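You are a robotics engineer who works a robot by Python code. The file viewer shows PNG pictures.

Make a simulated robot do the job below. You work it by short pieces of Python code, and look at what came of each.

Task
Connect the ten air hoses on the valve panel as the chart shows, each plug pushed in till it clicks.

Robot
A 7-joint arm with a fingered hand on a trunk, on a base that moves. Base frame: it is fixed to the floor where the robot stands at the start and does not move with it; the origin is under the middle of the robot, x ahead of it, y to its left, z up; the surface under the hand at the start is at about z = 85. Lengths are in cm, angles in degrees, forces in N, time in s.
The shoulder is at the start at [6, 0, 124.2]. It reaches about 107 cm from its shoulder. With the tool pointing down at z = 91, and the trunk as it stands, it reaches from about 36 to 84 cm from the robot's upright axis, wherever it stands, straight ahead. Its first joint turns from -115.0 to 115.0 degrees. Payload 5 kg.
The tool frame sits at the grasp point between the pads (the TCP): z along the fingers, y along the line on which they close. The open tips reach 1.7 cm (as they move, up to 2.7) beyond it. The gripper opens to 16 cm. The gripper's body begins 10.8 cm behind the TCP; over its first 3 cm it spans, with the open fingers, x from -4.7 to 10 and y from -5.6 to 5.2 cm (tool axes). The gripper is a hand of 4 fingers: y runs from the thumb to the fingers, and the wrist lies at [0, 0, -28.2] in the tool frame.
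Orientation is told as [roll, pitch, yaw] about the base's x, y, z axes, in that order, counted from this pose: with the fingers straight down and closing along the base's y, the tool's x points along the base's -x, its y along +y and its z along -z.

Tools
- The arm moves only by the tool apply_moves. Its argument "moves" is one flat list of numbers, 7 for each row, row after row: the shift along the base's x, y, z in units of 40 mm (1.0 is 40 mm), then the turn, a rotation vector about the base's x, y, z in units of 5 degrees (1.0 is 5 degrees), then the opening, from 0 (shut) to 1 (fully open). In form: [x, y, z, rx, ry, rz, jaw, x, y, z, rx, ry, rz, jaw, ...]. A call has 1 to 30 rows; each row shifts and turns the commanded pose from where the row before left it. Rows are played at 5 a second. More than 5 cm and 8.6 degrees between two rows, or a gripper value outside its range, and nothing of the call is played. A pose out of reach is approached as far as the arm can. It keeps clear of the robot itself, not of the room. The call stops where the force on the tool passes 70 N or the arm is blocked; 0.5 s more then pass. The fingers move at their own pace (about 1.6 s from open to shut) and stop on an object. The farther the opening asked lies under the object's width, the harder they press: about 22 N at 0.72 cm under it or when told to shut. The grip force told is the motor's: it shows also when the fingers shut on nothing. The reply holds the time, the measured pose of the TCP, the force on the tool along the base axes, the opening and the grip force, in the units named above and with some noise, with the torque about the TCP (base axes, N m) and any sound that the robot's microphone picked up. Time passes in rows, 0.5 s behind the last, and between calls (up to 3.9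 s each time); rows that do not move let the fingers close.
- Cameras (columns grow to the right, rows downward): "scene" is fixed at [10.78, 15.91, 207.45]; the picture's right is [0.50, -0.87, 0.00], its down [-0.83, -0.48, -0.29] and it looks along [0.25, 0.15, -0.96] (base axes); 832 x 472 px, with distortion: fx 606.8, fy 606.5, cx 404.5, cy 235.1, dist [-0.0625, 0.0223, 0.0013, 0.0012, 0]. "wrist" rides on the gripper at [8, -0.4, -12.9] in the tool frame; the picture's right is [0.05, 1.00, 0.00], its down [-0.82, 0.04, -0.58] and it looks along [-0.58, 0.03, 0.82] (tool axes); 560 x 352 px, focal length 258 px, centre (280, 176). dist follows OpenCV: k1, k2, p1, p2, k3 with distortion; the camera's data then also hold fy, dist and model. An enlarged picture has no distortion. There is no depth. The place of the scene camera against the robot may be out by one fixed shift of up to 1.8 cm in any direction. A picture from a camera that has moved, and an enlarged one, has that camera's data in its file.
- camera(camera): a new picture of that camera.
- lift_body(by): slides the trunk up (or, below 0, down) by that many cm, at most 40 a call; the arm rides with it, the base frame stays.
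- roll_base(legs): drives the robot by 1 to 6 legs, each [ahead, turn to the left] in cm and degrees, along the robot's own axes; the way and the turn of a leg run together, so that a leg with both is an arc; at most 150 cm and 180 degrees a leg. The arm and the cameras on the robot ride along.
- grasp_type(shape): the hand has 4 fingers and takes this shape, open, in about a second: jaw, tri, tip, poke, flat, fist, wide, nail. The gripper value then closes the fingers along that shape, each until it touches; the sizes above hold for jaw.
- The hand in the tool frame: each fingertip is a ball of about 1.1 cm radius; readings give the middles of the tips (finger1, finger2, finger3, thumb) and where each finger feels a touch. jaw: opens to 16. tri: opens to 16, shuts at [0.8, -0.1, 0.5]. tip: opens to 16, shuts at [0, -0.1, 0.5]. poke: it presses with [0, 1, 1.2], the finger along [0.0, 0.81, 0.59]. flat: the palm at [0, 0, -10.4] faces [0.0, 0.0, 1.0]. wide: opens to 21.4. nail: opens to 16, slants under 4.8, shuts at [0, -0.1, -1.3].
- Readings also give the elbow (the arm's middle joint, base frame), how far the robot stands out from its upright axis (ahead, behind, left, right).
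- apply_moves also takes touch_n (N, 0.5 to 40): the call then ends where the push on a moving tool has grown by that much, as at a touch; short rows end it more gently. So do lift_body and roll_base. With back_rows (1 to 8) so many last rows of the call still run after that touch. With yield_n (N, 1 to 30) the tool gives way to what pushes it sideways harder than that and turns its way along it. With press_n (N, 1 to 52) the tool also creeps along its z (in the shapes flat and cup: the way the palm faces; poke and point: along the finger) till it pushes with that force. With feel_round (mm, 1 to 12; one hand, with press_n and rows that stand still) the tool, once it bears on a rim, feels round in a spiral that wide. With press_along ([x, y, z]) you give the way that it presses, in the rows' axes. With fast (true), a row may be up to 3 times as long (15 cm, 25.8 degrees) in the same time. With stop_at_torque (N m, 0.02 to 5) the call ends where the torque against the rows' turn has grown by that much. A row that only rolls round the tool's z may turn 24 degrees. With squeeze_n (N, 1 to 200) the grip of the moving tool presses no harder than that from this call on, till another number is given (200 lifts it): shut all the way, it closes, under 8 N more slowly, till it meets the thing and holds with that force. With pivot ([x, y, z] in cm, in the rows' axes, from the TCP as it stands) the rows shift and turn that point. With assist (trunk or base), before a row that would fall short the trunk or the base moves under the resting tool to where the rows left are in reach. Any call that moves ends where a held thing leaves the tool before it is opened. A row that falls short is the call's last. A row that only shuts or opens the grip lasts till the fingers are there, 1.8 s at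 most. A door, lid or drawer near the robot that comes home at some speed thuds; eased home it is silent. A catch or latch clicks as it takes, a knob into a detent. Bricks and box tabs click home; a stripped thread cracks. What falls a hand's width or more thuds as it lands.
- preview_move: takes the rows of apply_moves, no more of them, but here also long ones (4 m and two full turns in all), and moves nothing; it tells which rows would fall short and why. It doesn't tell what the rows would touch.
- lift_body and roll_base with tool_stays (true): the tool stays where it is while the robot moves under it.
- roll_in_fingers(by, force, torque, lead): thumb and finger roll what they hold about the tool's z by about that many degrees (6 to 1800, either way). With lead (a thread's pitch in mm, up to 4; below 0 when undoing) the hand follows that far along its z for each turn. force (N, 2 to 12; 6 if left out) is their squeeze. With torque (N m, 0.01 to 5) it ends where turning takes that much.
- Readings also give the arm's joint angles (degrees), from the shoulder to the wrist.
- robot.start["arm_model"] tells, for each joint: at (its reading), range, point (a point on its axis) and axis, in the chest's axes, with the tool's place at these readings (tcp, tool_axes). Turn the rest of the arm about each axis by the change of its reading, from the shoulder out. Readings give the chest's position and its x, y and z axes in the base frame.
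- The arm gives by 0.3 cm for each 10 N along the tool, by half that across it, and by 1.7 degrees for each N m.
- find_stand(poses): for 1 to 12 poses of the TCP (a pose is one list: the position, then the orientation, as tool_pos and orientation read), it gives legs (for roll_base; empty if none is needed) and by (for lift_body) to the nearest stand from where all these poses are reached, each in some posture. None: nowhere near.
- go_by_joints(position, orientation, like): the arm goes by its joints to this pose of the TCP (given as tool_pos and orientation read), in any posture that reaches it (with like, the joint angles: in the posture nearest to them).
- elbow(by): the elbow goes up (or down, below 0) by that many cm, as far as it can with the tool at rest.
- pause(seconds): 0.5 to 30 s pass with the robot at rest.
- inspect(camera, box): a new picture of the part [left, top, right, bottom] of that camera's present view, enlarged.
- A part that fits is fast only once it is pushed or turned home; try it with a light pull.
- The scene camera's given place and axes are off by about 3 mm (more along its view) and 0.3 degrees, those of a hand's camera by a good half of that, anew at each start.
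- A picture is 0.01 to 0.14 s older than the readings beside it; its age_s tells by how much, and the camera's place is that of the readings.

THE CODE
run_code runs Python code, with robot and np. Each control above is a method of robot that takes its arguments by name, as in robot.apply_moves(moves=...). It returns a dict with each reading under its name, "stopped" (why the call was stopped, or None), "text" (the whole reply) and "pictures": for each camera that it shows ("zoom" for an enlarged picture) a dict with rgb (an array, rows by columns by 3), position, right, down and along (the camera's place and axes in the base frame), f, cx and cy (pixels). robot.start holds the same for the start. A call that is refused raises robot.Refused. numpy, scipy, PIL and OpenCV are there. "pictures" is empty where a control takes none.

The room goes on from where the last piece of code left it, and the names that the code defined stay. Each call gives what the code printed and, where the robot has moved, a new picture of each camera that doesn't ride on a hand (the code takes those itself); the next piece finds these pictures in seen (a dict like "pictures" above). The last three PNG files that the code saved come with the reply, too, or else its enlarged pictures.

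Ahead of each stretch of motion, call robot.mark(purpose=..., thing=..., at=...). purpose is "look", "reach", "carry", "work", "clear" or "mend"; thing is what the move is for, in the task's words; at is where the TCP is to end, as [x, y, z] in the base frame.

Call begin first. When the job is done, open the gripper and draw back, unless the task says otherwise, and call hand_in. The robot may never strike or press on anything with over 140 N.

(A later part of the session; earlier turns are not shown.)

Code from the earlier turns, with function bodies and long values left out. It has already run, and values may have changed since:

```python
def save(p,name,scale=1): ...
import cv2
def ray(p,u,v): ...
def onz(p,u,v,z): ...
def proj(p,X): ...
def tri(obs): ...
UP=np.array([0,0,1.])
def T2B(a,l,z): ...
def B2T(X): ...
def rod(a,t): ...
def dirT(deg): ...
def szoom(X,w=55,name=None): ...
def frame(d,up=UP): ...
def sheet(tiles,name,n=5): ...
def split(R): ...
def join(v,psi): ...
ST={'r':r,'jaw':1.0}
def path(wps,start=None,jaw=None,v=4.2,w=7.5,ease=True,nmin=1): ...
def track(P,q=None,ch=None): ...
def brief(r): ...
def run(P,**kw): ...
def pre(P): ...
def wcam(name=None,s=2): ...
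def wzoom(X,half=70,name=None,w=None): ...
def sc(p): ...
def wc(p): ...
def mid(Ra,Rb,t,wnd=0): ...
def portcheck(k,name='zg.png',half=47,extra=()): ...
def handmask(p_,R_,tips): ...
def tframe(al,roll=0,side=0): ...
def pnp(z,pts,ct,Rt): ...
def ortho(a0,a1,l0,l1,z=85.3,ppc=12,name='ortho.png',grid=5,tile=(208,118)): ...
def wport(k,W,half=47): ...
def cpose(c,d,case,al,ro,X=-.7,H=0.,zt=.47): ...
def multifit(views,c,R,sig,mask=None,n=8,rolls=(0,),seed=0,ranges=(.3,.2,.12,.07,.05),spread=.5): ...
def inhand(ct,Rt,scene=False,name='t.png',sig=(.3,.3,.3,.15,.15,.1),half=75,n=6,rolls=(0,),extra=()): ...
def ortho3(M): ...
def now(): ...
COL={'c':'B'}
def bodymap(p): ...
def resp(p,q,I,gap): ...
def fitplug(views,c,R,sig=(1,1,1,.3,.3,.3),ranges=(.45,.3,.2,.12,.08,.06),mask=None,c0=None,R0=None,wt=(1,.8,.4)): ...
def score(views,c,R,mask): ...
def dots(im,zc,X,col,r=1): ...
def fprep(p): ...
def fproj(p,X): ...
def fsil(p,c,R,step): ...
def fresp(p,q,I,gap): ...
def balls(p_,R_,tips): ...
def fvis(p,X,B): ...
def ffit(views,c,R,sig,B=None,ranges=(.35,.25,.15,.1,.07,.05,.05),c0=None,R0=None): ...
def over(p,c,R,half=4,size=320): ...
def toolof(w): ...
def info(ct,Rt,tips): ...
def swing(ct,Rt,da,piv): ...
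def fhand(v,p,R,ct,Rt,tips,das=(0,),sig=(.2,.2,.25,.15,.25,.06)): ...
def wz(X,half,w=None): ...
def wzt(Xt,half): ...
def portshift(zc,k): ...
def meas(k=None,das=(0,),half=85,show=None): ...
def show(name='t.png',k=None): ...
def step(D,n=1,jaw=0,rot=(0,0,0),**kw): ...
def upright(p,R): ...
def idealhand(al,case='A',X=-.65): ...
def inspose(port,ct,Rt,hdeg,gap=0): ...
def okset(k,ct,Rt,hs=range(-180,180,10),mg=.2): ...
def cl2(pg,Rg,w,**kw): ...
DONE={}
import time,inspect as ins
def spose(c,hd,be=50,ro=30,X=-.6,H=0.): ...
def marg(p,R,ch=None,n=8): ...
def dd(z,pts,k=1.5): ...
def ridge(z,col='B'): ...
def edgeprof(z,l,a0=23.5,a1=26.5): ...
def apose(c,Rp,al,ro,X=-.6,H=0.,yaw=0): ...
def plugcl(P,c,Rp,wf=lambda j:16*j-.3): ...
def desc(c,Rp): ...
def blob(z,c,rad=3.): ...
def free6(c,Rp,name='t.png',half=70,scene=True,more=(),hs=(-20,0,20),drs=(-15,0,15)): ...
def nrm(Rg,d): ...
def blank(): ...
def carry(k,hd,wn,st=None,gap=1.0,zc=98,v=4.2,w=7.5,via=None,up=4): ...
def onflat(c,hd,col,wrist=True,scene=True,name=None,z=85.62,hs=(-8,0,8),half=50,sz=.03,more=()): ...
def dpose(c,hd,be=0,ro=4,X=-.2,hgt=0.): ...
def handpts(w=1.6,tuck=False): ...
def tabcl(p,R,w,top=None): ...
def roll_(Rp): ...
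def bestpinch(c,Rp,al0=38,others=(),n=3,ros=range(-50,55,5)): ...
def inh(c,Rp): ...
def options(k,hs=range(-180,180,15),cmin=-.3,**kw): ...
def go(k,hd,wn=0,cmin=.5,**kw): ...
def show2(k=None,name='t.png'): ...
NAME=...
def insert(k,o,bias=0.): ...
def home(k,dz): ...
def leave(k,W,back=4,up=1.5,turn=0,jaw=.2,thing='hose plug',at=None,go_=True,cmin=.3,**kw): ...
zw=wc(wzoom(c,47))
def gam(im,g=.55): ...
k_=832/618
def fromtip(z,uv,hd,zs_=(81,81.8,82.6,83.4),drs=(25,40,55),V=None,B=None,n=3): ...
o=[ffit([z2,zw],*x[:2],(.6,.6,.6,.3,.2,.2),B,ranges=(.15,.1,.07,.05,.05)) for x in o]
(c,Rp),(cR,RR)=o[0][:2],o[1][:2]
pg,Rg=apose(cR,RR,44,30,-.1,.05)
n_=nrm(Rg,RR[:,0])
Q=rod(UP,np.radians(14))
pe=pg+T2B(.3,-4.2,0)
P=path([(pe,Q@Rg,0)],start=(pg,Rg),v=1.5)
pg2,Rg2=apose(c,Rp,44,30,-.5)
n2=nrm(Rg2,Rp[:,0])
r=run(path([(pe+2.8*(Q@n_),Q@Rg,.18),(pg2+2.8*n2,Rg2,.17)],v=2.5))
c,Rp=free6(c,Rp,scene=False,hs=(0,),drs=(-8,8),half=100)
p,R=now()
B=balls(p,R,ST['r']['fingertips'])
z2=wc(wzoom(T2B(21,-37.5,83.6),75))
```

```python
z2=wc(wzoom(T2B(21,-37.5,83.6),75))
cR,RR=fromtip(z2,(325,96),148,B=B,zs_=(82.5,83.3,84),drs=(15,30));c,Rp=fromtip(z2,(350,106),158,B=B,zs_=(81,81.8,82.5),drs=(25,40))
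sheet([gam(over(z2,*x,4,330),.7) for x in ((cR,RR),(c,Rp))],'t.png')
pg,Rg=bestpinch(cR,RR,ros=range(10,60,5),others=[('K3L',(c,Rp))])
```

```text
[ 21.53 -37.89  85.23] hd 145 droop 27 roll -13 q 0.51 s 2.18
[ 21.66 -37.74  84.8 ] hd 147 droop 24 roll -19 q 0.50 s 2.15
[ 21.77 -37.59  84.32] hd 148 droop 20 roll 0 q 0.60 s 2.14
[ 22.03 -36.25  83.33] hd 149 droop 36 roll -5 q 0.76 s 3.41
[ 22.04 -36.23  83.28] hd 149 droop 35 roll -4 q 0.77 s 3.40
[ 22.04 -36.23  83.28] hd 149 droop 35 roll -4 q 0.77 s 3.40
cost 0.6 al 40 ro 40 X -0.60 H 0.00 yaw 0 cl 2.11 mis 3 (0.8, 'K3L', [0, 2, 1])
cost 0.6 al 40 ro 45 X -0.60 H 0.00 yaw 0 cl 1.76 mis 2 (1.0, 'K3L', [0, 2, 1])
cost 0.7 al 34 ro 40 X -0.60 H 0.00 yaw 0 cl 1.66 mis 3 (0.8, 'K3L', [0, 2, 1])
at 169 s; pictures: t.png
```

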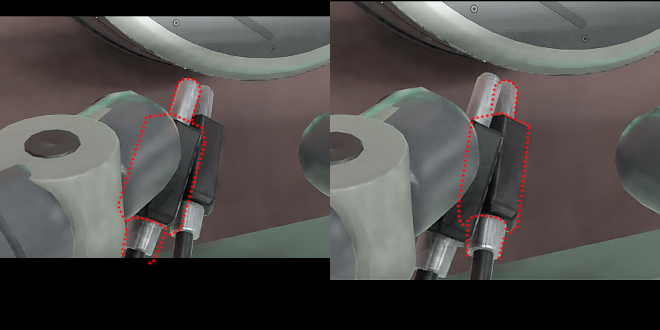

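```python
def mk(T,hd,dr,ro=0): return T2B(*T),frame(dirT(hd)*np.cos(np.radians(dr))-UP*np.sin(np.radians(dr)))@rod(np.array([1.,0,0]),np.radians(ro))
cR,RR=mk((21.7,-37.7,84.6),147,23,-8)
pg,Rg=apose(cR,RR,42,38,-.5);n_=nrm(Rg,RR[:,0])
r=run(path([(pg+2.6*n_,Rg,.17)],v=1.5))
def fit6(c,Rp,half=70,more=(),name='t.png',ds=(-.6,0,.6),ros=(-20,0,20),lat=(0,)):
    p,R=now();B=balls(p,R,ST['r']['fingertips']);z=wc(wzoom(c,half));v=(z['position']-c)/np.linalg.norm(z['position']-c);F=frame(Rp[:,0])
    res=[ffit([z,*more],c+d*v+s*F[:,1],Rp@rod(np.array([1.,0,0]),np.radians(ro)),(.7,.7,.7,.3,.2,.2),B,ranges=(.4,.3,.2,.15,.1,.07,.05,.05)) for d in ds for ro in ros for s in lat]
    res.sort(key=lambda o:-o[3]);o=res[0];print('plug',desc(*o[:2]),'q %.2f s %.1f'%o[2:],'2nd',B2T(res[min(1,len(res)-1)][0]));ST['zz']=z
    if name: save(gam(over(z,*o[:2],4,330),.7),name)
    return o[:2]
cR,RR=fit6(cR,RR,lat=(-.4,.4));pg,Rg=bestpinch(cR,RR,ros=range(10,60,5),others=[('K3L',(c,Rp))])
```

```text
t 173.7 T [ 20.58 -39.02  86.97] o [36.6, 15.8, 26.7] F [0.0, 0.3, 0.2] M [-0.01, -0.01, 0.02] w 2.92 g 0.1 q [  64   76   36   88  -60   84 -149] stop: None
   | joints allow a turn about the tool's z of: [360.0, -20.0]
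plug [ 21.39 -38.3   84.79] hd 150 droop 16 roll 29 q 0.42 s 2.0 2nd [ 21.53 -38.04  84.93]
cost 1.5 al 40 ro 55 X -0.60 H 0.00 yaw -7 cl 0.21 mis 6 (0.8, 'K3L', [0, 2, 1])
cost 1.6 al 46 ro 55 X -0.60 H 0.00 yaw 0 cl 0.69 mis 6 (0.8, 'K3L', [0, 2, 1])
cost 1.6 al 40 ro 55 X -0.45 H 0.00 yaw -7 cl 0.30 mis 6 (0.8, 'K3L', [0, 2, 1])
at 174 s; pictures: scene, t.png
```

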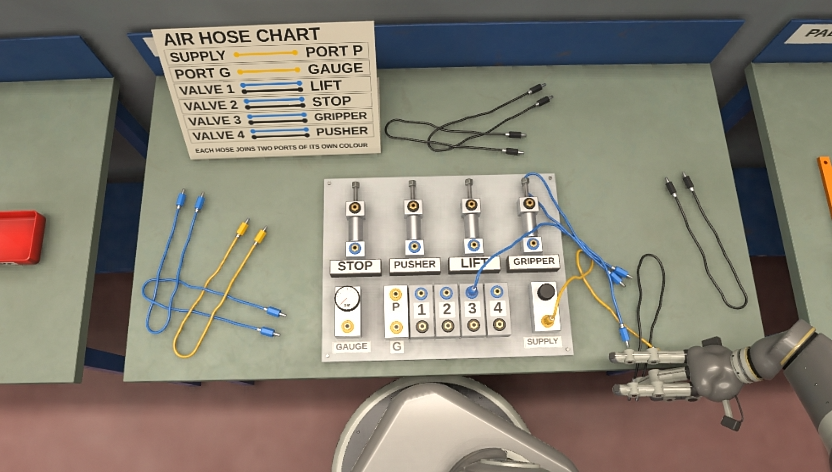

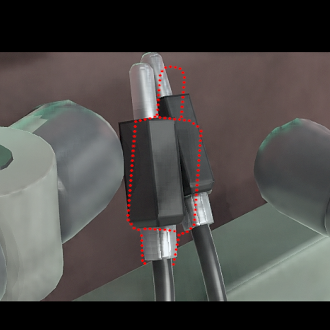

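```python
z2=ST['zz'];p,R=now();B=balls(p,R,ST['r']['fingertips'])
ppc=z2['f']/((cR-z2['position'])@z2['along']);u0,v0=proj(z2,cR+.3*RR[:,0]);k=330/(8*ppc);px=lambda u,v:(u0+(u-165)/k,v0+(v-165)/k)
def from2(z,ut,uf,B,ds,drs=(10,25,40),n=3):
    """start from the pixels of the pin's tip and the ferrule's end"""
    res=[]
    for zc in ds:
        for dr in drs:
            s=np.sin(np.radians(dr));T_=onz(z,*ut,zc-2.7*s);F_=onz(z,*uf,zc+2.1*s);d=(T_-F_)/np.linalg.norm(T_-F_);c=F_+(T_-F_)*2.1/4.8
            for ro in (-20,0,20): res.append(ffit([z],c,frame(d)@rod(np.array([1.,0,0]),np.radians(ro)),(.6,.6,.6,.3,.2,.2),B,ranges=(.15,.12,.1,.07,.05,.05)))
    res.sort(key=lambda o:-o[3])
    for o in res[:n]: print(desc(*o[:2]),'q %.2f s %.2f'%o[2:])
    return res[0][:2]
cR,RR=from2(z2,px(142,65),px(160,259),B,(83.8,84.2,84.6,85));save(gam(over(z2,cR,RR,3.5,400),.7),'t.png')
pg,Rg=bestpinch(cR,RR,ros=range(10,60,5),others=[('K3L',(c,Rp))])
```

```text
[ 21.35 -38.36  84.49] hd 165 droop 18 roll -17 q 0.50 s 2.30
[ 21.35 -38.36  84.48] hd 165 droop 18 roll 12 q 0.52 s 2.29
[ 21.35 -38.34  84.46] hd 165 droop 18 roll -18 q 0.53 s 2.29
cost 1.9 al 46 ro 40 X -0.45 H 0.00 yaw -7 cl 0.28 mis 7 (0.3, 'K3L', [0, 2, 1])
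cost 2.2 al 46 ro 40 X -0.60 H 0.00 yaw -7 cl 0.16 mis 7 (0.2, 'K3L', [0, 2, 1])
cost 2.2 al 46 ro 40 X -0.30 H 0.00 yaw -7 cl 0.41 mis 7 (0.3, 'K3L', [0, 2, 1])
at 174 s; pictures: t.png
```

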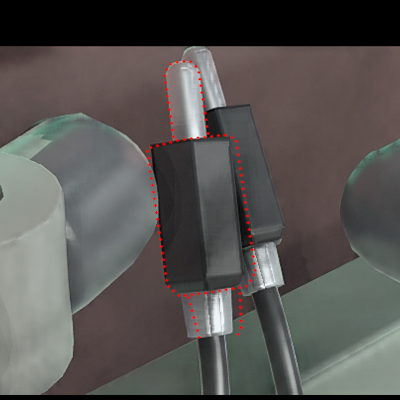

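```python
v=(z2['position']-cR)/np.linalg.norm(z2['position']-cR);cR=cR-.12*v+.07*frame(RR[:,0])[:,1];RR=mk((0,0,0),162,19,-2)[1]
pg,Rg=apose(cR,RR,45,34,-.45,0,-3);n_=nrm(Rg,RR[:,0]);print(tabcl(pg,Rg,2.4),tabcl(pg,Rg,1.4))
r=run(path([(pg+1.6*n_,Rg,.16),(pg,Rg,.15)],v=1.3));o=inh(cR,RR);show2()
```

```text
0.7064000361723413 0.7455415850049689
t 175.0 T [ 22.06 -38.57  84.93] o [35.5, 20.5, 36.0] F [-1.3, -1.1, -1.7] M [0.0, -0.01, -0.02] w 2.64 g 0.1 q [  56   79   34   84  -65   87 -150] stop: None
   | joints allow a turn about the tool's z of: [360.0, -20.0]
c [ 0.49 -0.09  0.58] alpha 50.4 side -1.0 pinch X -0.44 H -0.24 q 0.38 tilt 76.9
at 175 s; pictures: scene, t.png
```

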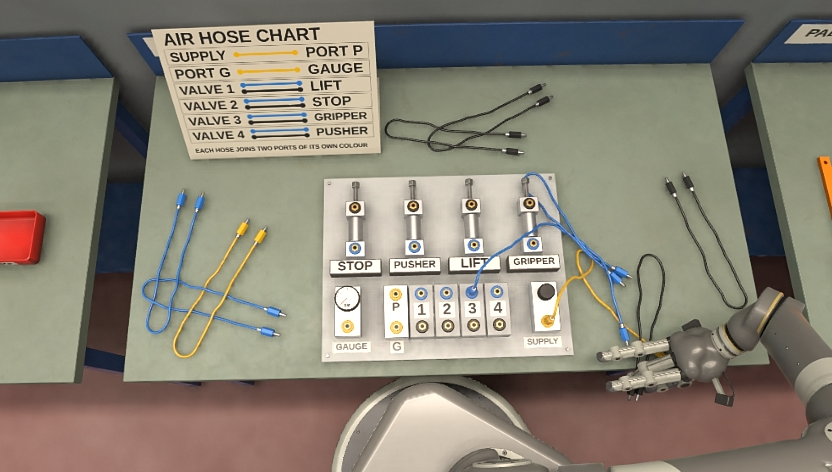

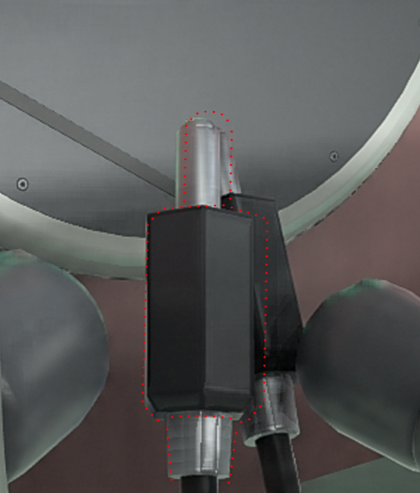

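```python
z2=ST['z'];p,R=ST['pR'];px=lambda u,v:((u/.7+260)/2,v/.7/2);B=balls(p,R,ST['r']['fingertips'])
res=[]
for dep in (15.2,15.6,16,16.4):
    for al in (42,50):
        rT,rF=[ray(z2,*px(*u)) for u in ((200,119),(199,474))];rT,rF=[x[1] if isinstance(x,tuple) else x for x in (rT,rF)]
        m=rT*2.1+rF*2.7;m/=m@z2['along'];cc=z2['position']+m*dep;Rr=R@tframe(al,30)
        o=ffit([z2],cc,Rr,(.5,.5,.5,.1,.15,.03),B,ranges=(.1,.08,.06,.05,.05));res.append(o);print(info(R.T@(o[0]-p),R.T@o[1],ST['r']['fingertips']),'%.2f %.2f'%o[2:])
o=max(res,key=lambda o:o[3]);ST['ct'],ST['Rt']=R.T@(o[0]-p),R.T@o[1];show2()
```

```text
c [ 0.38 -0.16  0.72] alpha 45.0 side -2.2 pinch X -0.44 H -0.11 0.50 2.27
c [ 0.47 -0.14  0.55] alpha 47.5 side -1.8 pinch X -0.39 H -0.28 0.53 2.25
c [ 0.38 -0.16  0.74] alpha 45.1 side -2.2 pinch X -0.45 H -0.09 0.51 2.28
c [ 0.45 -0.15  0.59] alpha 47.5 side -1.9 pinch X -0.41 H -0.23 0.51 2.26
c [ 0.37 -0.16  0.75] alpha 45.1 side -2.2 pinch X -0.45 H -0.08 0.49 2.29
c [ 0.45 -0.15  0.59] alpha 47.5 side -1.9 pinch X -0.41 H -0.23 0.51 2.26
c [ 0.37 -0.16  0.75] alpha 45.0 side -2.2 pinch X -0.45 H -0.08 0.51 2.29
c [ 0.32 -0.16  0.78] alpha 47.8 side -2.4 pinch X -0.44 H -0.00 0.48 2.18
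at 175 s; pictures: t.png
```

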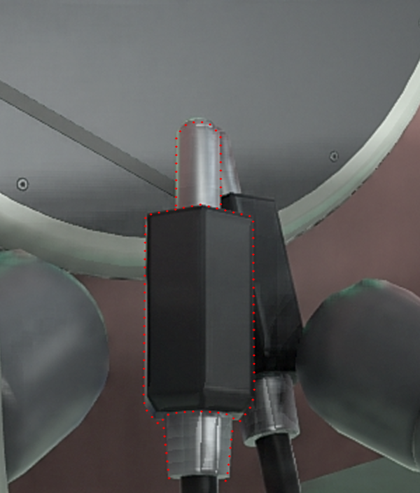

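```python
r=step([0,0,0],1,0,squeeze_n=22);brief(r);o=meas();show2();options('GRk',up=6)
```

```text
t 176.7 T [ 22.09 -38.55  84.9 ] o [35.6, 20.4, 35.9] F [-0.8, -0.3, -0.3] M [0.01, 0.0, 0.02] w 1.14 g 22.2 q [  56   79   34   84  -65   87 -150] stop: None
   | mean force: [0.07, -0.07, 0.12]
   | touch: [-, [0.0, 0.79, 0.43], -, [-0.02, -0.6, 0.43]]
   | joints allow a turn about the tool's z of: [360.0, -20.0]
c [ 0.47 -0.12  0.46] alpha 46.6 side 0.3 pinch X -0.38 H -0.29 q 0.52 tilt 74.5 
GRk -165 (0.5, 'box17', [3, 12, -1]) ['w0 turn 17 e 0.0 m 22 j7']
GRk -150 (0.5, 'box17', [3, 12, -1]) ['w0 turn 32 e 0.0 m 22 j7']
GRk -135 (0.4, 'box16', [3, 12, -1]) ['w0 turn 47 e 0.0 m 17 j7']
GRk -120 (-0.1, 'box22', [3, 9, -1]) ['w0 turn 62 e 0.3 m 1 j7']
GRk -75 (0.7, 'box21', [3, 12, -1]) ['w-1 turn -252 e 0.0 m 27 j7']
GRk -60 (0.8, 'box24', [1, -2, 2]) ['w-1 turn -237 e 0.0 m 27 j7']
GRk -45 (0.8, 'box24', [1, -2, 2]) ['w-1 turn -222 e 0.0 m 26 j7']
GRk -30 (0.8, 'box24', [1, -2, 2]) ['w-1 turn -207 e 0.0 m 20 j6']
GRk -15 (0.8, 'box24', [1, -2, 2]) ['w-1 turn -192 e 0.1 m 6 j6']
GRk 0 (0.8, 'box24', [1, -2, 2]) ['w0 turn -177 e 0.0 m 21 j6']
GRk 15 (0.8, 'box24', [1, -2, 2]) ['w0 turn -162 e 0.0 m 26 j7']
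GRk 30 (0.8, 'box24', [1, -2, 2]) ['w0 turn -147 e 0.0 m 26 j7']
GRk 45 (0.8, 'box24', [1, -2, 2]) ['w0 turn -132 e 0.0 m 26 j7']
GRk 60 (0.9, 'box24', [1, -2, 2]) ['w0 turn -117 e 0.0 m 26 j7']
GRk 75 (0.9, 'box24', [1, -2, 2]) ['w0 turn -102 e 0.0 m 26 j7']
GRk 90 (0.8, 'box24', [1, -2, 2]) ['w0 turn -87 e 0.0 m 25 j4']
GRk 105 (0.8, 'box24', [1, -2, 2]) ['w0 turn -72 e 0.0 m 20 j4']
GRk 120 (0.8, 'box24', [1, -2, 2]) ['w0 turn -57 e 0.0 m 17 j4']
GRk 135 (0.8, 'box24', [1, -2, 2]) ['w0 turn -42 e 0.0 m 12 j5']
GRk 150 (0.2, 'box19', [3, 9, -1]) ['w0 turn -27 e 0.0 m 12 j4']
at 177 s; pictures: scene, t.png
```

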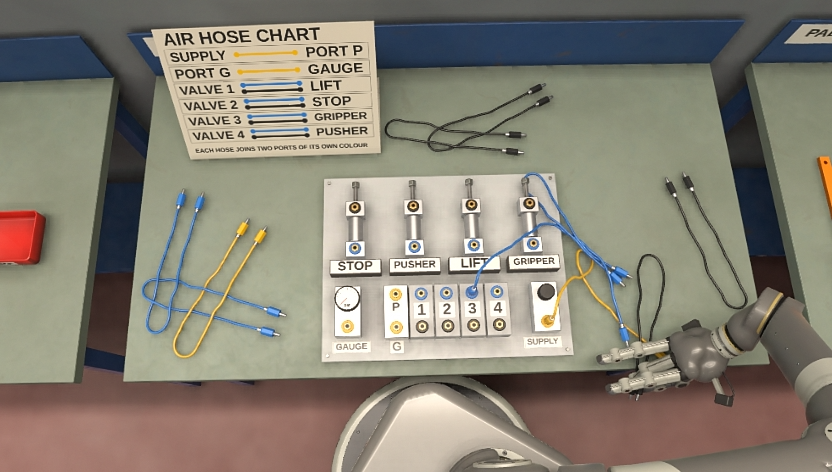

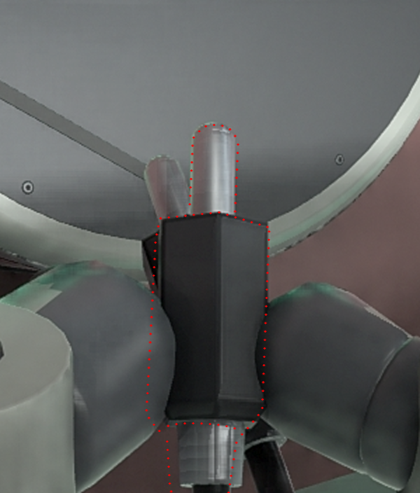

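```python
p0,R0=now();pi,Ri=inspose('GRk',ST['ct'],ST['Rt'],75,1.)
robot.mark(purpose='carry',thing='black hose plug to port GRIPPER black',at=pi.tolist())
P=path([(p0+T2B(0,-1,5),R0,0),(p0+T2B(8,-4,16),mid(R0,Ri,.25),0)],v=3);print(track(P)[1:]);r=run(P);o=meas(das=(-10,0,10))
ortho(16,60,-56,-16,ppc=12,name='t.png')
```

```text
(np.float64(0.01433869672532338), array([ 50.81,  72.56, 103.66,  50.38,  93.21,  68.79,  21.39]))
t 179.0 T [ 30.04 -42.68 101.04] o [4.7, 23.2, 4.9] F [0.9, -0.5, -0.3] M [0.0, 0.02, -0.01] w 1.14 g 21.0 q [  51   54   38   97  -61   81 -112] stop: None
   | touch: [-, [0.03, 0.82, 0.46], -, [-0.02, -0.63, 0.45]]
   | joints allow a turn about the tool's z of: [360.0, -60.0]
c [ 0.43 -0.06  0.62] alpha 50.1 side -1.9 pinch X -0.46 H -0.12 q 0.87 tilt 73.1
at 179 s; pictures: scene, t.png
```

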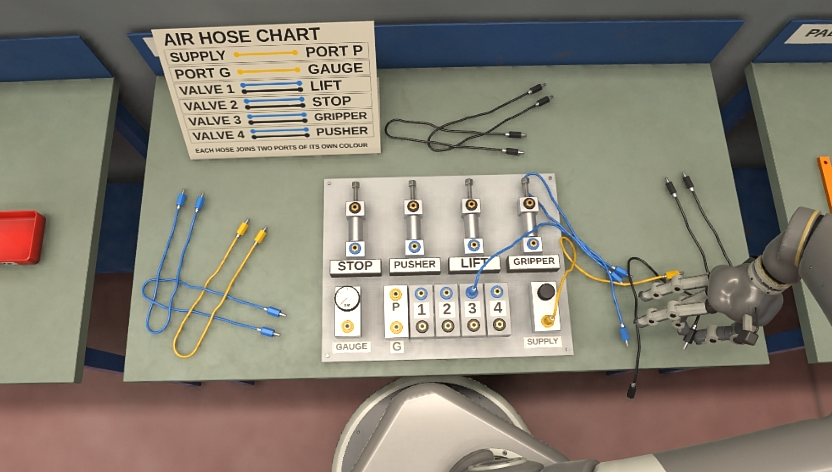

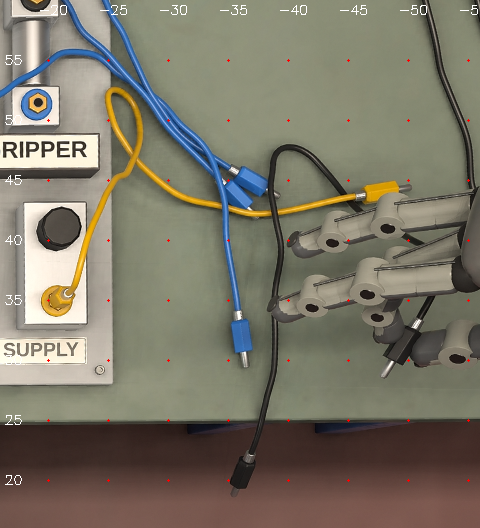

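```python
def carry2(k,hd,wn,pts,st=None,gap=1.,v=4.2,w=7.5,ts=None):
    st=now() if st is None else st;pi,Ri=inspose(k,ST['ct'],ST['Rt'],hd,gap);p0,R0=st
    v0,q0=split(R0);v1,q1=split(Ri);dq=(q1-q0+180)%360-180+360*wn;f=lambda t:join(v0*(1-t)+v1*t,q0+dq*t)
    X=[T2B(*x) for x in pts]+[pi+3*UP];s=np.cumsum(np.linalg.norm(np.diff(np.array([p0]+X),axis=0),axis=1));s=s/s[-1]*.97 if ts is None else ts
    return path([(x,f(t),0) for x,t in zip(X,s)]+[(pi,Ri,0)],start=st,jaw=0,v=v,w=w)
def go2(k,P,cmin=.5):
    cl=[cl2(p,R,1.4)[0][0] for p,R,j in P[2:]];t=pre(P);print(len(P),'clear',min(cl),t)
    if min(cl)<cmin or not t.startswith('every'): blank();return None
    robot.mark(purpose='carry',thing='hose plug to port '+NAME[k],at=P[-1][0].tolist())
    r=run(P);o=meas(k,das=(-15,0,15));show2(k);return o
o=go2('GRk',carry2('GRk',75,0,[(45,-52,100),(60,-43,100),(62,-29,99)]))
```

```text
19 clear 2.9 every row is in reach
t 183.4 T [ 58.78 -18.08  94.1 ] o [3.4, -50.1, -78.0] F [0.3, 0.1, -0.1] M [0.02, 0.02, -0.04] w 1.13 g 21.9 q [-24  67  18  85 -94  90  42] stop: None
   | touch: [-, [-0.03, 0.8, 0.53], -, [-0.05, -0.62, 0.42]]
   | joints allow a turn about the tool's z of: [130.0, -210.0]
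c [ 0.4  -0.06  0.65] alpha 38.3 side -1.7 pinch X -0.43 H -0.17 q 0.71 tilt 12.0  | tip-port [-0.09 -0.64  0.84] portshift [-0.03  0.01 -0.04] 0.93
at 183 s; pictures: scene, t.png
```

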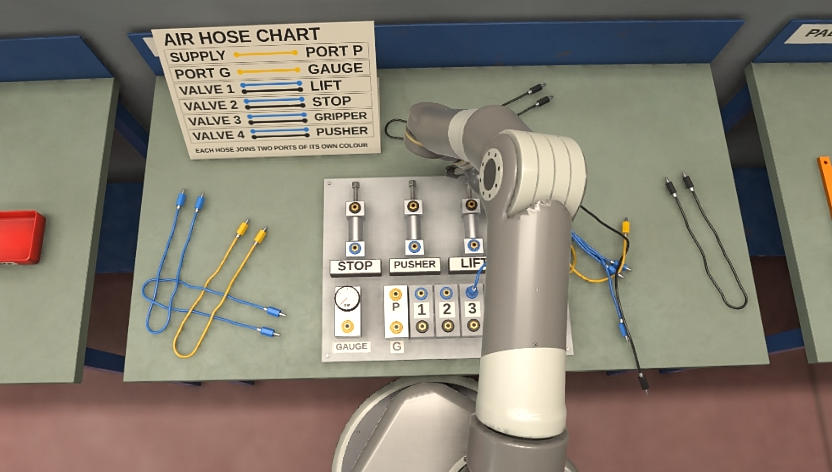

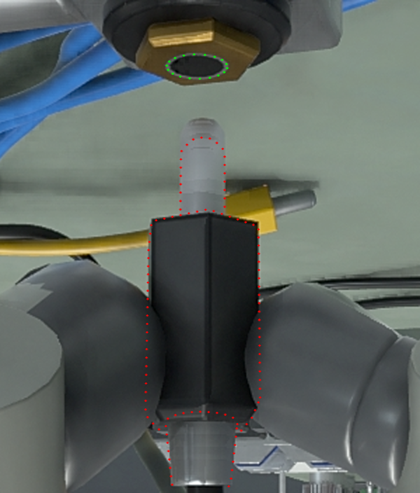

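```python
def fhand(v,p,R,ct,Rt,tips,das=(0,),sig=(.2,.2,.25,.15,.25,.06),verbose=False):
    B=balls(p,R,tips);piv=(np.array(tips[1])+np.array(tips[3]))/2;best=None
    for da in das:
        c1,R1=swing(ct,Rt,da,piv);o=ffit(v,p+R@c1,R@R1,sig,B,ranges=(.2,.15,.1,.07,.05,.05))
        z=v[0];P_,N_,I_=fsil(z,o[0],o[1],2);m=(P_[:,0]>2.55)|(P_[:,0]<-2.0)|(np.abs(np.abs(P_[:,0])-1.3)<.02);m&=np.abs(N_[:,1])>.6
        uv=fproj(z,o[0]+P_[m]@o[1].T);g=fresp(z,uv[:,None]+np.arange(-2,2.1,.5)[None,:,None]*N_[m][:,None],I_[m],2);e=np.sqrt(g[:,2:-2].max(1));tipm=P_[m][:,0]>2.55
        s=o[3]+.5*(e[tipm].mean() if tipm.any() else 0)+.3*e.mean()
        if verbose: print(da,info(R.T@(o[0]-p),R.T@o[1],tips),'%.2f %.2f %.2f'%(o[2],o[3],s))
        if best is None or s>best[0]: best=(s,o)
    o=best[1];return R.T@(o[0]-p),R.T@o[1],o[2],o[3]
p,R=ST['pR'];ct,Rt,q,s=fhand([ST['z']],p,R,ST['ct'],ST['Rt'],ST['r']['fingertips'],(0,6,12,18),verbose=True);ST.update(ct=ct,Rt=Rt);o=meas('GRk');show2('GRk')
```

```text
0 c [ 0.41 -0.06  0.62] alpha 38.3 side -1.7 pinch X -0.42 H -0.19 0.68 3.15 4.71
6 c [ 0.41 -0.06  0.68] alpha 50.9 side -2.0 pinch X -0.49 H -0.05 0.75 2.99 4.92
12 c [ 0.42 -0.06  0.67] alpha 51.0 side -2.1 pinch X -0.49 H -0.06 0.75 2.98 4.91
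18 c [ 0.42 -0.06  0.67] alpha 51.1 side -2.1 pinch X -0.49 H -0.07 0.72 2.93 4.85
c [ 0.41 -0.06  0.71] alpha 51.2 side -2.0 pinch X -0.50 H -0.03 q 0.73 tilt 0.9  | tip-port [ 0.06 -0.1   0.74] portshift [-0.03  0.01 -0.04] 0.93
at 183 s; pictures: t.png
```

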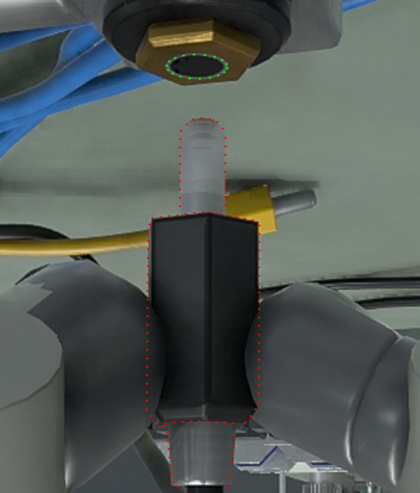

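```python
print(insert('GRk',o,bias=-.03))
```

```text
enter depth 0.52 F [1.3, 0.6, 4.0] None
push F [-0.1, 0.9, 15.3] snap True None ['heard: snap']
pull F [0.0, 2.4, -2.8]
c [ 0.42 -0.05  0.66] alpha 55.9 side -2.1 pinch X -0.49 H -0.03 q 0.59 tilt 5.9  | tip-port [ 0.11  0.34 -1.32] portshift [ 0.   -0.   -0.01] 0.31
False
at 187 s; pictures: scene, t.png
```

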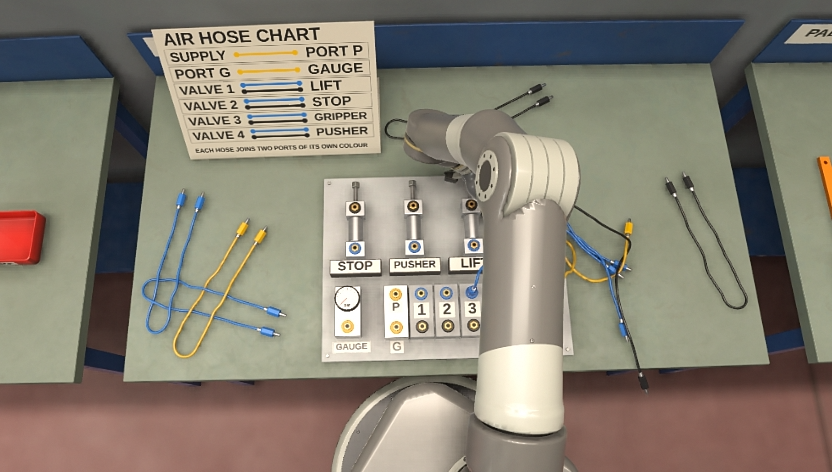

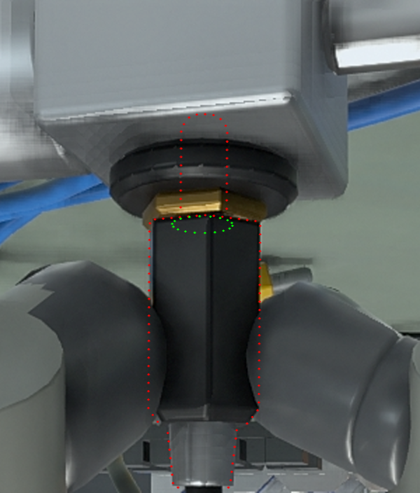

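```python
DONE['GRk']=1
src=ins.getsource(home).replace("*.034+.3","*.038+.36").replace("<-3:","<-2:");exec(src)
ortho(16,64,-56,-22,ppc=18,name='t.png')
```

```text
at 187 s; pictures: t.png
```

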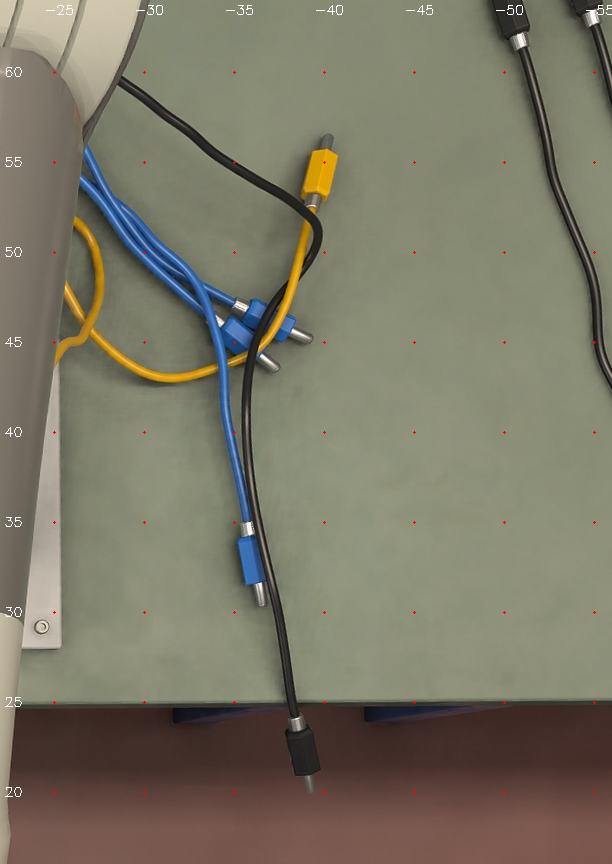

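```python
COL['c']='K';zs=szoom(T2B(22.4,-38.6,85.3),35);c,Rp=mk(B2T(onz(zs,*proj(zs,T2B(22.4,-38.8,85.3)),83.9)),185,35)
o=max((ffit([zs],c,Rp@rod(np.array([1.,0,0]),np.radians(ro)),(.4,.4,.2,.3,.2,.2)) for ro in (-20,0,20)),key=lambda o:o[3]);c,Rp=o[:2];print(desc(c,Rp),o[2:])
pg,Rg=bestpinch(c,Rp);p0,R0=now()
W=[(T2B(53,-13,103),mid(R0,Rg,.25),.2),(T2B(36,-29,103),mid(R0,Rg,.7),.2),(pg+3*nrm(Rg,Rp[:,0])+4*UP,mid(R0,Rg,.98),.18),(pg+3*nrm(Rg,Rp[:,0]),Rg,.17)]
r=leave('GRk',W,thing='black hose plug')
if r: c,Rp=fit6(c,Rp);pg,Rg=bestpinch(c,Rp)
```

```text
[ 22.46 -39.4   83.81] hd -161 droop 18 roll -10 (0.7663043478260869, 3.102724075317383)
cost 3.6 al 52 ro -15 X -0.15 H 0.12 yaw 7 cl 0.21 mis 5 (3.5, 'b0', [-3, 8, -7])
cost 3.7 al 52 ro -15 X -0.30 H 0.12 yaw 7 cl 0.12 mis 5 (3.4, 'b0', [-3, 8, -7])
cost 3.8 al 52 ro -15 X 0.00 H 0.00 yaw 7 cl 0.18 mis 5 (3.6, 'b0', [-3, 8, -7])
22 [1.6, 3.8, 5.5, 4.7, 6.3, 7.4, 6.7, 5.9, 4.6, 3.9, 4.8, 6.4, 5.2, 2.9, 1.8, 0.6, 4.0, 5.5, 4.5, 3.5, 2.5] every row is in reach
t 192.6 T [ 21.11 -38.68  87.21] o [-17.7, 20.0, 46.2] F [0.2, -0.3, -0.3] M [0.02, -0.03, -0.03] w 2.9 g 0.1 q [  26   54    9  132 -124   41  -56] stop: None
   | joints allow a turn about the tool's z of: [280.0, -190.0]
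plug [ 22.5  -39.67  84.01] hd -161 droop 18 roll 29 q 0.05 s 0.3 2nd [ 22.34 -39.54  84.42]
cost 4.8 al 52 ro -5 X 0.00 H 0.12 yaw 0 cl 0.12 mis 6 (3.9, 'b0', [-3, 10, -4])
cost 5.1 al 52 ro -5 X 0.15 H 0.12 yaw 0 cl 0.19 mis 6 (4.1, 'b0', [-3, 10, -4])
cost 5.3 al 52 ro -10 X 0.00 H 0.12 yaw 7 cl 0.17 mis 11 (4.2, 'b0', [-3, 9, -6])
at 193 s; pictures: scene, t.png
```

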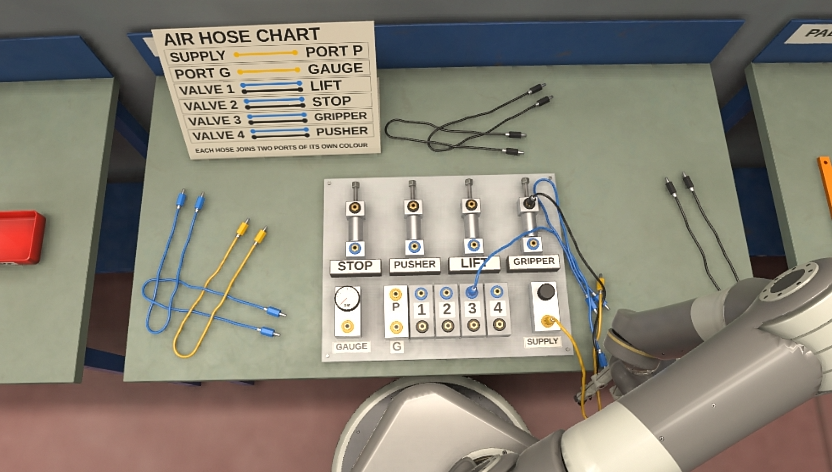

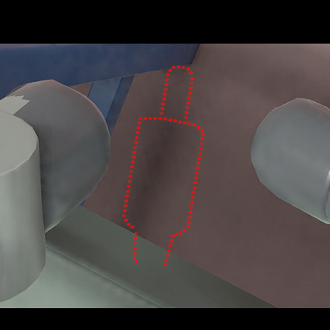

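```python
w=wcam('w.png',1.6);ortho(8,70,-50,-10,ppc=14,name='t.png');print(ST['r']['force'])
```

```text
[0.2, -0.3, -0.3]
at 195 s; pictures: w.png, t.png
```

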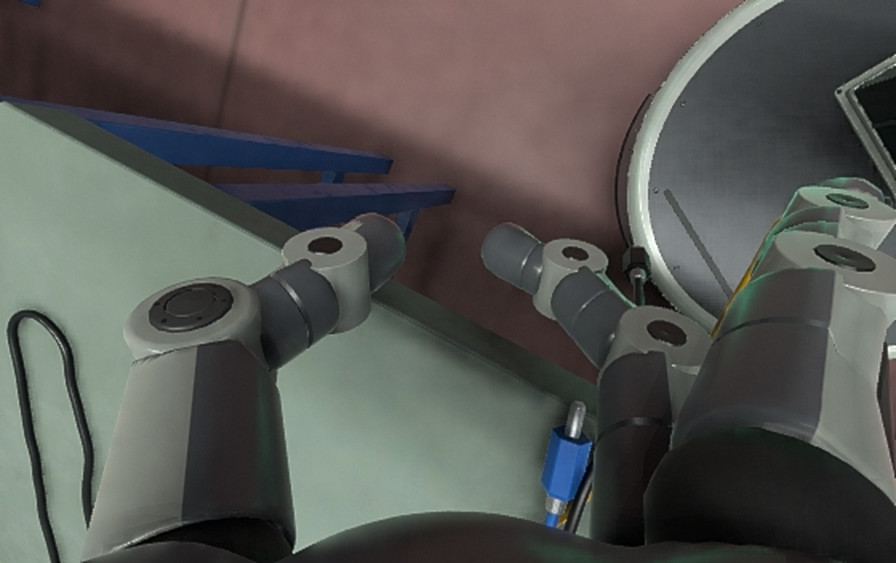

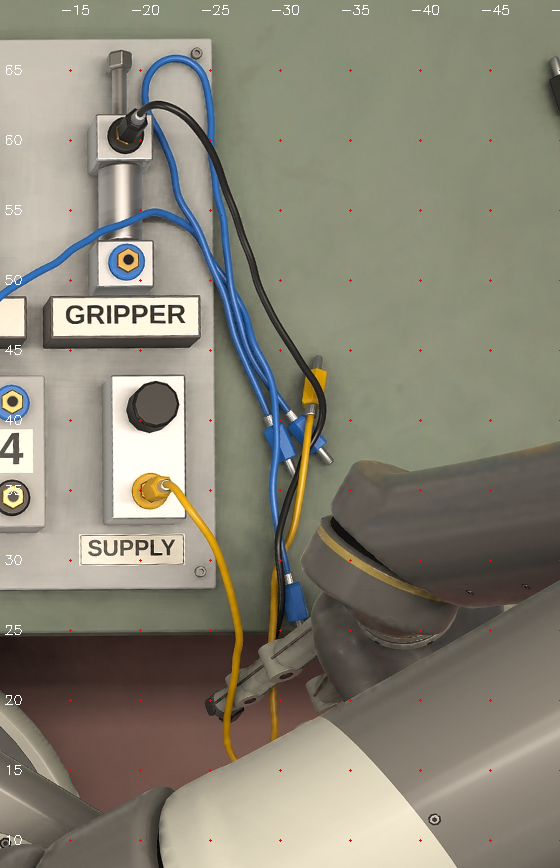

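```python
p0,R0=now();print([B2T(p0+R0@np.array(t)) for t in ST['r']['fingertips']])
R1=dpose(T2B(20,-44,90),185,be=15,ro=15)[1];pe=p0+T2B(-1,-9,5)
robot.mark(purpose='mend',thing='yellow hose caught on a finger',at=pe.tolist())
P=path([(p0+T2B(.5,-5,2),mid(R0,R1,.3),.18),(pe,R1,.18)],v=2.5);print([cl2(p,R,2.7)[0][0] for p,R,j in P],pre(P));r=run(P)
w=wcam('w.png',1.6)
```

```text
[array([ 14.41, -28.14,  85.82]), array([ 20.05, -36.79,  85.88]), array([ 19.86, -26.27,  83.96]), array([ 21.9 , -41.33,  87.61])]
[3.0, 2.9, 3.1, 3.7, 4.6, 5.4, 6.1, 6.4] every row is in reach
t 197.3 T [ 20.18 -47.69  92.17] o [15.8, 14.6, 40.3] F [-0.1, 0.1, -0.4] M [0.01, 0.01, -0.04] w 2.9 g 0.0 q [  55   59   27   97  -58   66 -151] stop: None
   | joints allow a turn about the tool's z of: [360.0, -20.0]
at 197 s; pictures: scene, w.png
```

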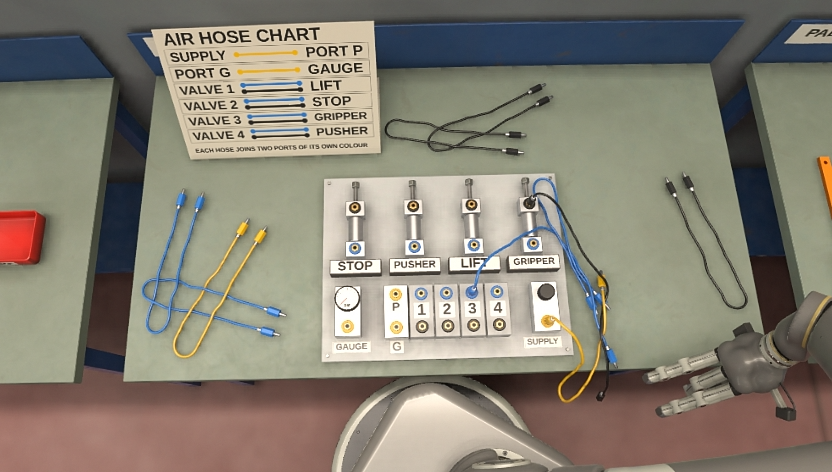

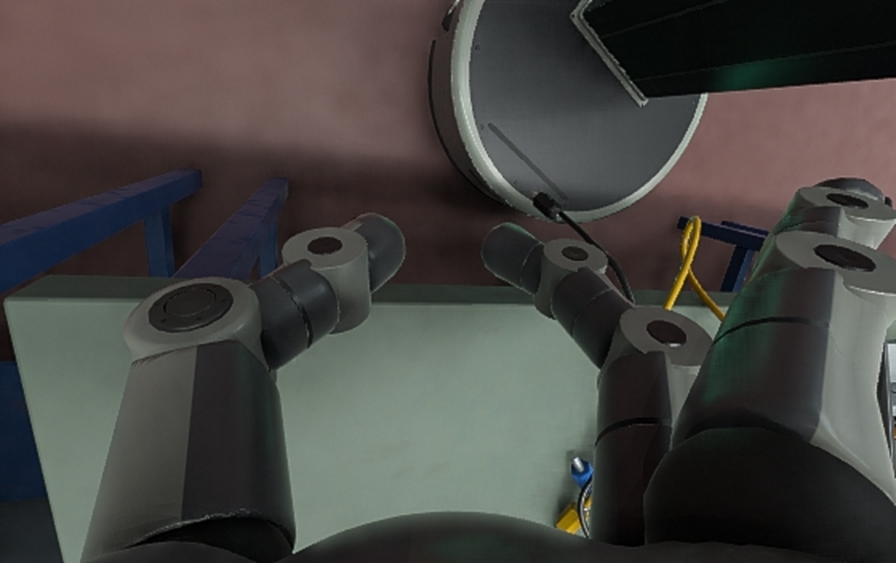

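```python
X=tri([(sc(seen['scene']),601,396),(wc(w),545/1.6,205/1.6)]);X=X[0] if isinstance(X,tuple) else X;print(B2T(X))
zw=wc(wzoom(X,47));zs=szoom(X,35);ortho(12,50,-40,-20,ppc=20,name='ortho.png')
save(np.hstack([gam(zw['rgb'],.7),cv2.resize(gam(zs['rgb'],.7),(618,352))]),'t.png')
```

```text
[ 20.18 -33.51  74.18]
at 199 s; pictures: ortho.png, t.png
```

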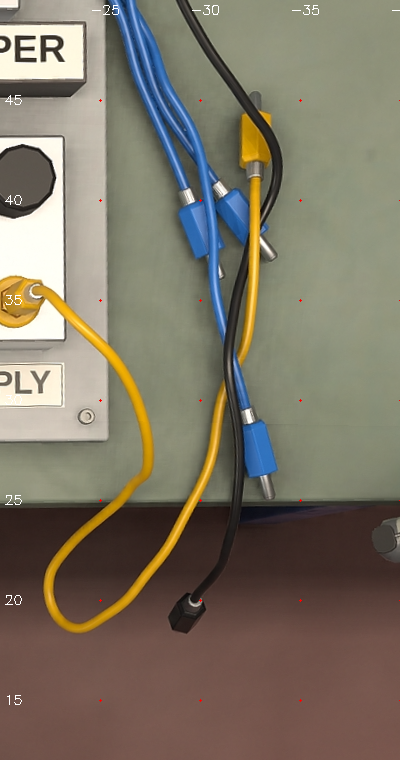

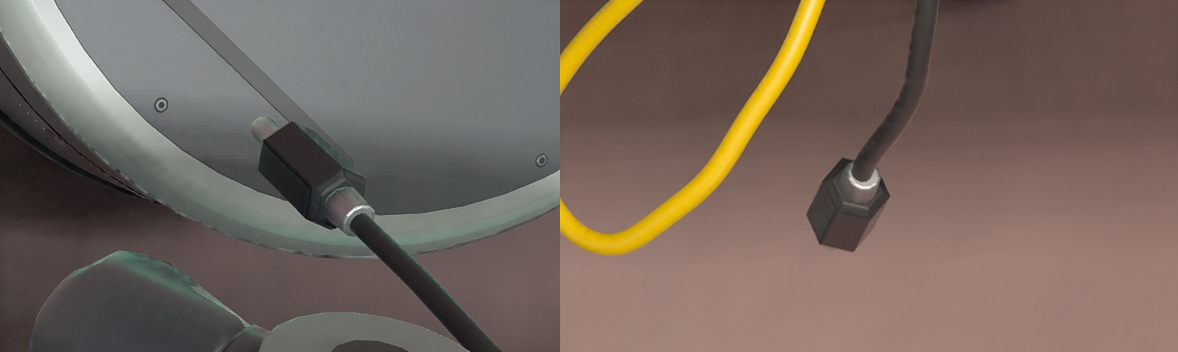

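```python
COL['c']='K';p,R=now();B=balls(p,R,ST['r']['fingertips'])
def T3(o): X=tri(o);return X[0] if isinstance(X,tuple) else X
Fe=T3([(zw,358,216),(zs,(864-560)*k_,178*k_)]);print(B2T(Fe));res=[]
for dr in (65,75,85):
    d=None
    best=None
    for z_ in (Fe[2]-4.8*np.sin(np.radians(dr)),):
        T_=onz(zw,262,128,z_);d=(T_-Fe)/np.linalg.norm(T_-Fe)
    for ro in (-20,0,20): res.append(ffit([zw,zs],Fe+2.1*d,frame(d)@rod(np.array([1.,0,0]),np.radians(ro)),(.6,.6,.6,.3,.2,.2),B,ranges=(.3,.2,.15,.1,.07,.05)))
res.sort(key=lambda o:-o[3])
for o in res[:3]: print(desc(*o[:2]),o[2:])
c,Rp=res[0][:2];sheet([gam(over(v,c,Rp,3.5,280),.7) for v in (zw,zs)],'t.png')
def hpose(c,Rp,al,hd,X=-.6,H=0.):
    """pinch on a hanging plug, wrist toward heading hd"""
    d=Rp[:,0];n=dirT(hd);n=n-d*(n@d);n/=np.linalg.norm(n);a=np.radians(al);z=np.cos(a)*d-np.sin(a)*n;x=np.sin(a)*d+np.cos(a)*n;R=np.c_[x,np.cross(z,x),z]
    return c+X*d+H*n-R@np.array([0,-.15,.47]),R,n
for hd in range(-170,-95,10):
    pg,Rg,n_=hpose(c,Rp,38,hd);y=Rp.T@Rg[:,1];mis=abs(np.degrees(np.arctan2(y[2],y[1]))%60-30)
    print(hd,'mis %.0f'%mis,'cl %.1f %.1f'%(tabcl(pg,Rg,2.7),tabcl(pg,Rg,1.4)),int(marg(pg,Rg)))
```

```text
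[ 20.3  -32.55  76.36]
[ 19.67 -32.65  74.54] hd -163 droop 73 roll 23 (0.3007518796992481, 1.4184279441833496)
[ 19.68 -32.65  74.52] hd -162 droop 73 roll 24 (0.26492537313432835, 1.3882678747177124)
[ 19.72 -32.64  74.47] hd -163 droop 75 roll -29 (0.33955223880597013, 1.3285038471221924)
-170 mis 14 cl 3.6 3.1 21
-160 mis 4 cl 3.1 3.3 25
-150 mis 7 cl 2.2 2.6 30
-140 mis 17 cl 1.3 1.5 34
-130 mis 27 cl 0.1 0.4 39
-120 mis 23 cl -0.9 -0.6 44
-110 mis 13 cl -1.7 -1.5 48
-100 mis 3 cl -1.7 -1.7 52
at 199 s; pictures: t.png
```

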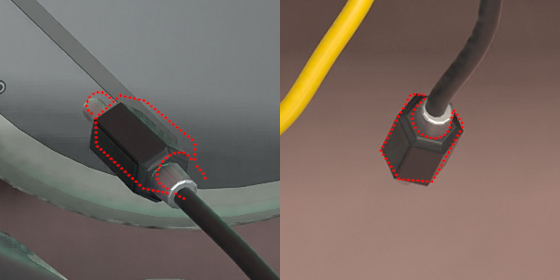

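```python
pg,Rg,n_=hpose(c,Rp,38,-158);p0,R0=now()
P=path([(T2B(13,-45,86),mid(R0,Rg,.5),.18),(pg+3.5*n_,Rg,.18)]);cl=[float(round(tabcl(p,R,2.7),1)) for p,R,j in P];t=pre(P);print(cl,track(P)[1:],t)
if min(cl)>1 and t.startswith('every'):
    robot.mark(purpose='reach',thing='black hose plug',at=pg.tolist());r=run(P);c,Rp=fit6(c,Rp,lat=(-.5,0,.5))
```

```text
[6.3, 6.8, 8.3, 9.4, 10.0, 9.5, 8.4, 6.9, 6.0] (np.float64(0.010991881634242088), array([ 23.03,  77.21, 111.98,  26.84,  81.24, 102.46,  14.66])) every row is in reach
t 201.0 T [ 16.38 -33.79  76.5 ] o [1.6, -20.8, 52.9] F [0.4, 0.8, 0.0] M [-0.01, -0.03, -0.02] w 2.9 g 0.1 q [  77   73   19  120  -64    2 -149] stop: None
   | joints allow a turn about the tool's z of: [360.0, -40.0]
plug [ 19.61 -32.79  74.25] hd -165 droop 71 roll 29 q 0.89 s 4.0 2nd [ 19.61 -32.79  74.25]
at 201 s; pictures: scene, t.png
```

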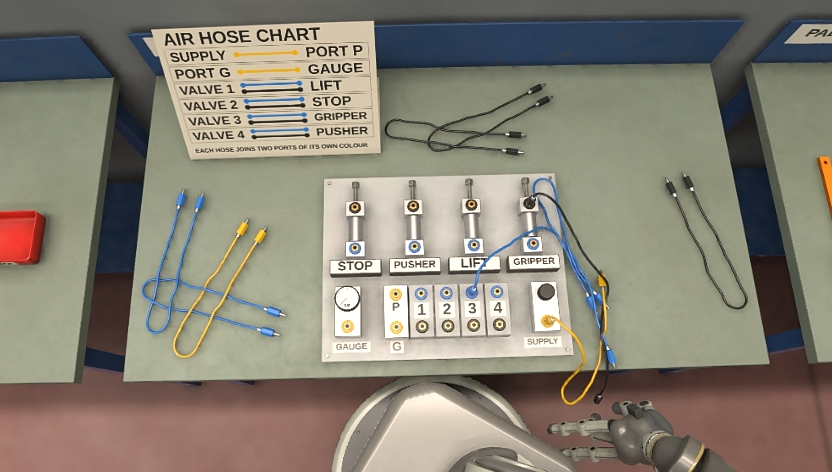

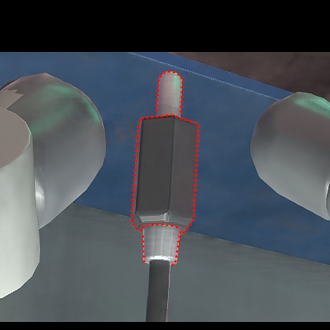

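```python
def misf(Rp,Rg): y=Rp.T@Rg[:,1];return abs(np.degrees(np.arctan2(y[2],y[1]))%60-30)
hd=min(range(-175,-140,3),key=lambda h:misf(Rp,hpose(c,Rp,38,h)[1])+.3*abs(h+158));pg,Rg,n_=hpose(c,Rp,38,hd);print(hd,misf(Rp,Rg),tabcl(pg,Rg,2.5))
def grab(c,Rp,pg,Rg,n_,tol=.17):
    r=run(path([(pg+1.7*n_,Rg,.17),(pg,Rg,.15)],v=1.4));p,R=now();ST['ct'],ST['Rt']=R.T@(c-p),R.T@Rp
    p,R,tip,ax=meas();ct,Rt=ST['ct'],ST['Rt'];tp=np.array(r['fingertips']);m=(tp[1]+tp[3])/2-ct;nn=np.cross(Rt[:,0],[0,1,0]);nn*=-np.sign(nn[2])/np.linalg.norm(nn)
    if abs(m@nn)>tol+.08 or abs(m[1])>.55 or not -.8<m@Rt[:,0]<.45: show2();print('not closed');return False
    r=step([0,0,0],1,0,squeeze_n=22);print('w',r['width'],'g',r['finger_force'],[l for l in r['text'].split('\n') if l.startswith('touch')]);meas();show2();return r['width']>.5
if grab(c,Rp,pg,Rg,n_): options('3k',up=20,zc=101,via=(24,-22))
```

```text
-163 0.7326026526303622 3.3201541235245946
t 202.3 T [ 19.76 -32.52  75.47] o [0.6, -19.4, 48.1] F [-0.9, 0.3, 0.4] M [-0.04, 0.0, 0.01] w 2.44 g 0.0 q [  60   72    9  122  -48  -14 -140] stop: None
   | joints allow a turn about the tool's z of: [360.0, -130.0]
c [ 0.35 -0.08  1.16] alpha 41.3 side 0.2 pinch X -0.73 H 0.17 q 0.51 tilt 21.7 
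w 0.85 g 21.7 ['touch: [-, [-0.03, 0.85, 0.47], -, [0.0, -0.59, 0.43]]']
c [0.2  0.   1.01] alpha 39.4 side -2.0 pinch X -0.51 H 0.20 q 0.79 tilt 19.8 
3k -180 (0.0, 'box1', [3, 10, 0]) []
3k -165 (0.8, 'box1', [1, -2, 2]) []
3k -150 (0.8, 'box1', [1, -2, 2]) []
3k -135 (0.8, 'box1', [1, -2, 2]) []
3k -120 (0.8, 'box1', [1, -2, 2]) []
3k -105 (0.8, 'box1', [1, -2, 2]) ['w0 turn 54 e 0.0 m 1 j7']
3k -90 (0.4, '3b', [0, -5, -2]) []
3k -30 (0.6, '3b', [0, -5, -4]) ['w-1 turn -230 e 0.0 m 6 j4']
3k -15 (-0.2, 'SU', [3, 12, -1]) ['w-1 turn -215 e 0.0 m 5 j4']
3k 0 (0.4, 'box5', [3, 12, -1]) ['w-1 turn -200 e 0.0 m 3 j4']
3k 15 (0.4, 'box5', [3, 12, -1]) ['w-1 turn -185 e 0.1 m 1 j4']
3k 30 (-0.0, 'box1', [3, 10, 0]) []
3k 45 (-0.1, '4b', [3, 10, 0]) []
3k 90 (0.4, 'box1', [3, 10, 0]) []
3k 105 (-0.0, 'box1', [3, 10, 0]) []
3k 120 (-0.1, '2b', [3, 10, 0]) []
3k 135 (-0.0, 'box1', [3, 10, 0]) []
3k 150 (-0.0, 'box1', [3, 10, 0]) []
at 204 s; pictures: scene, t.png
```

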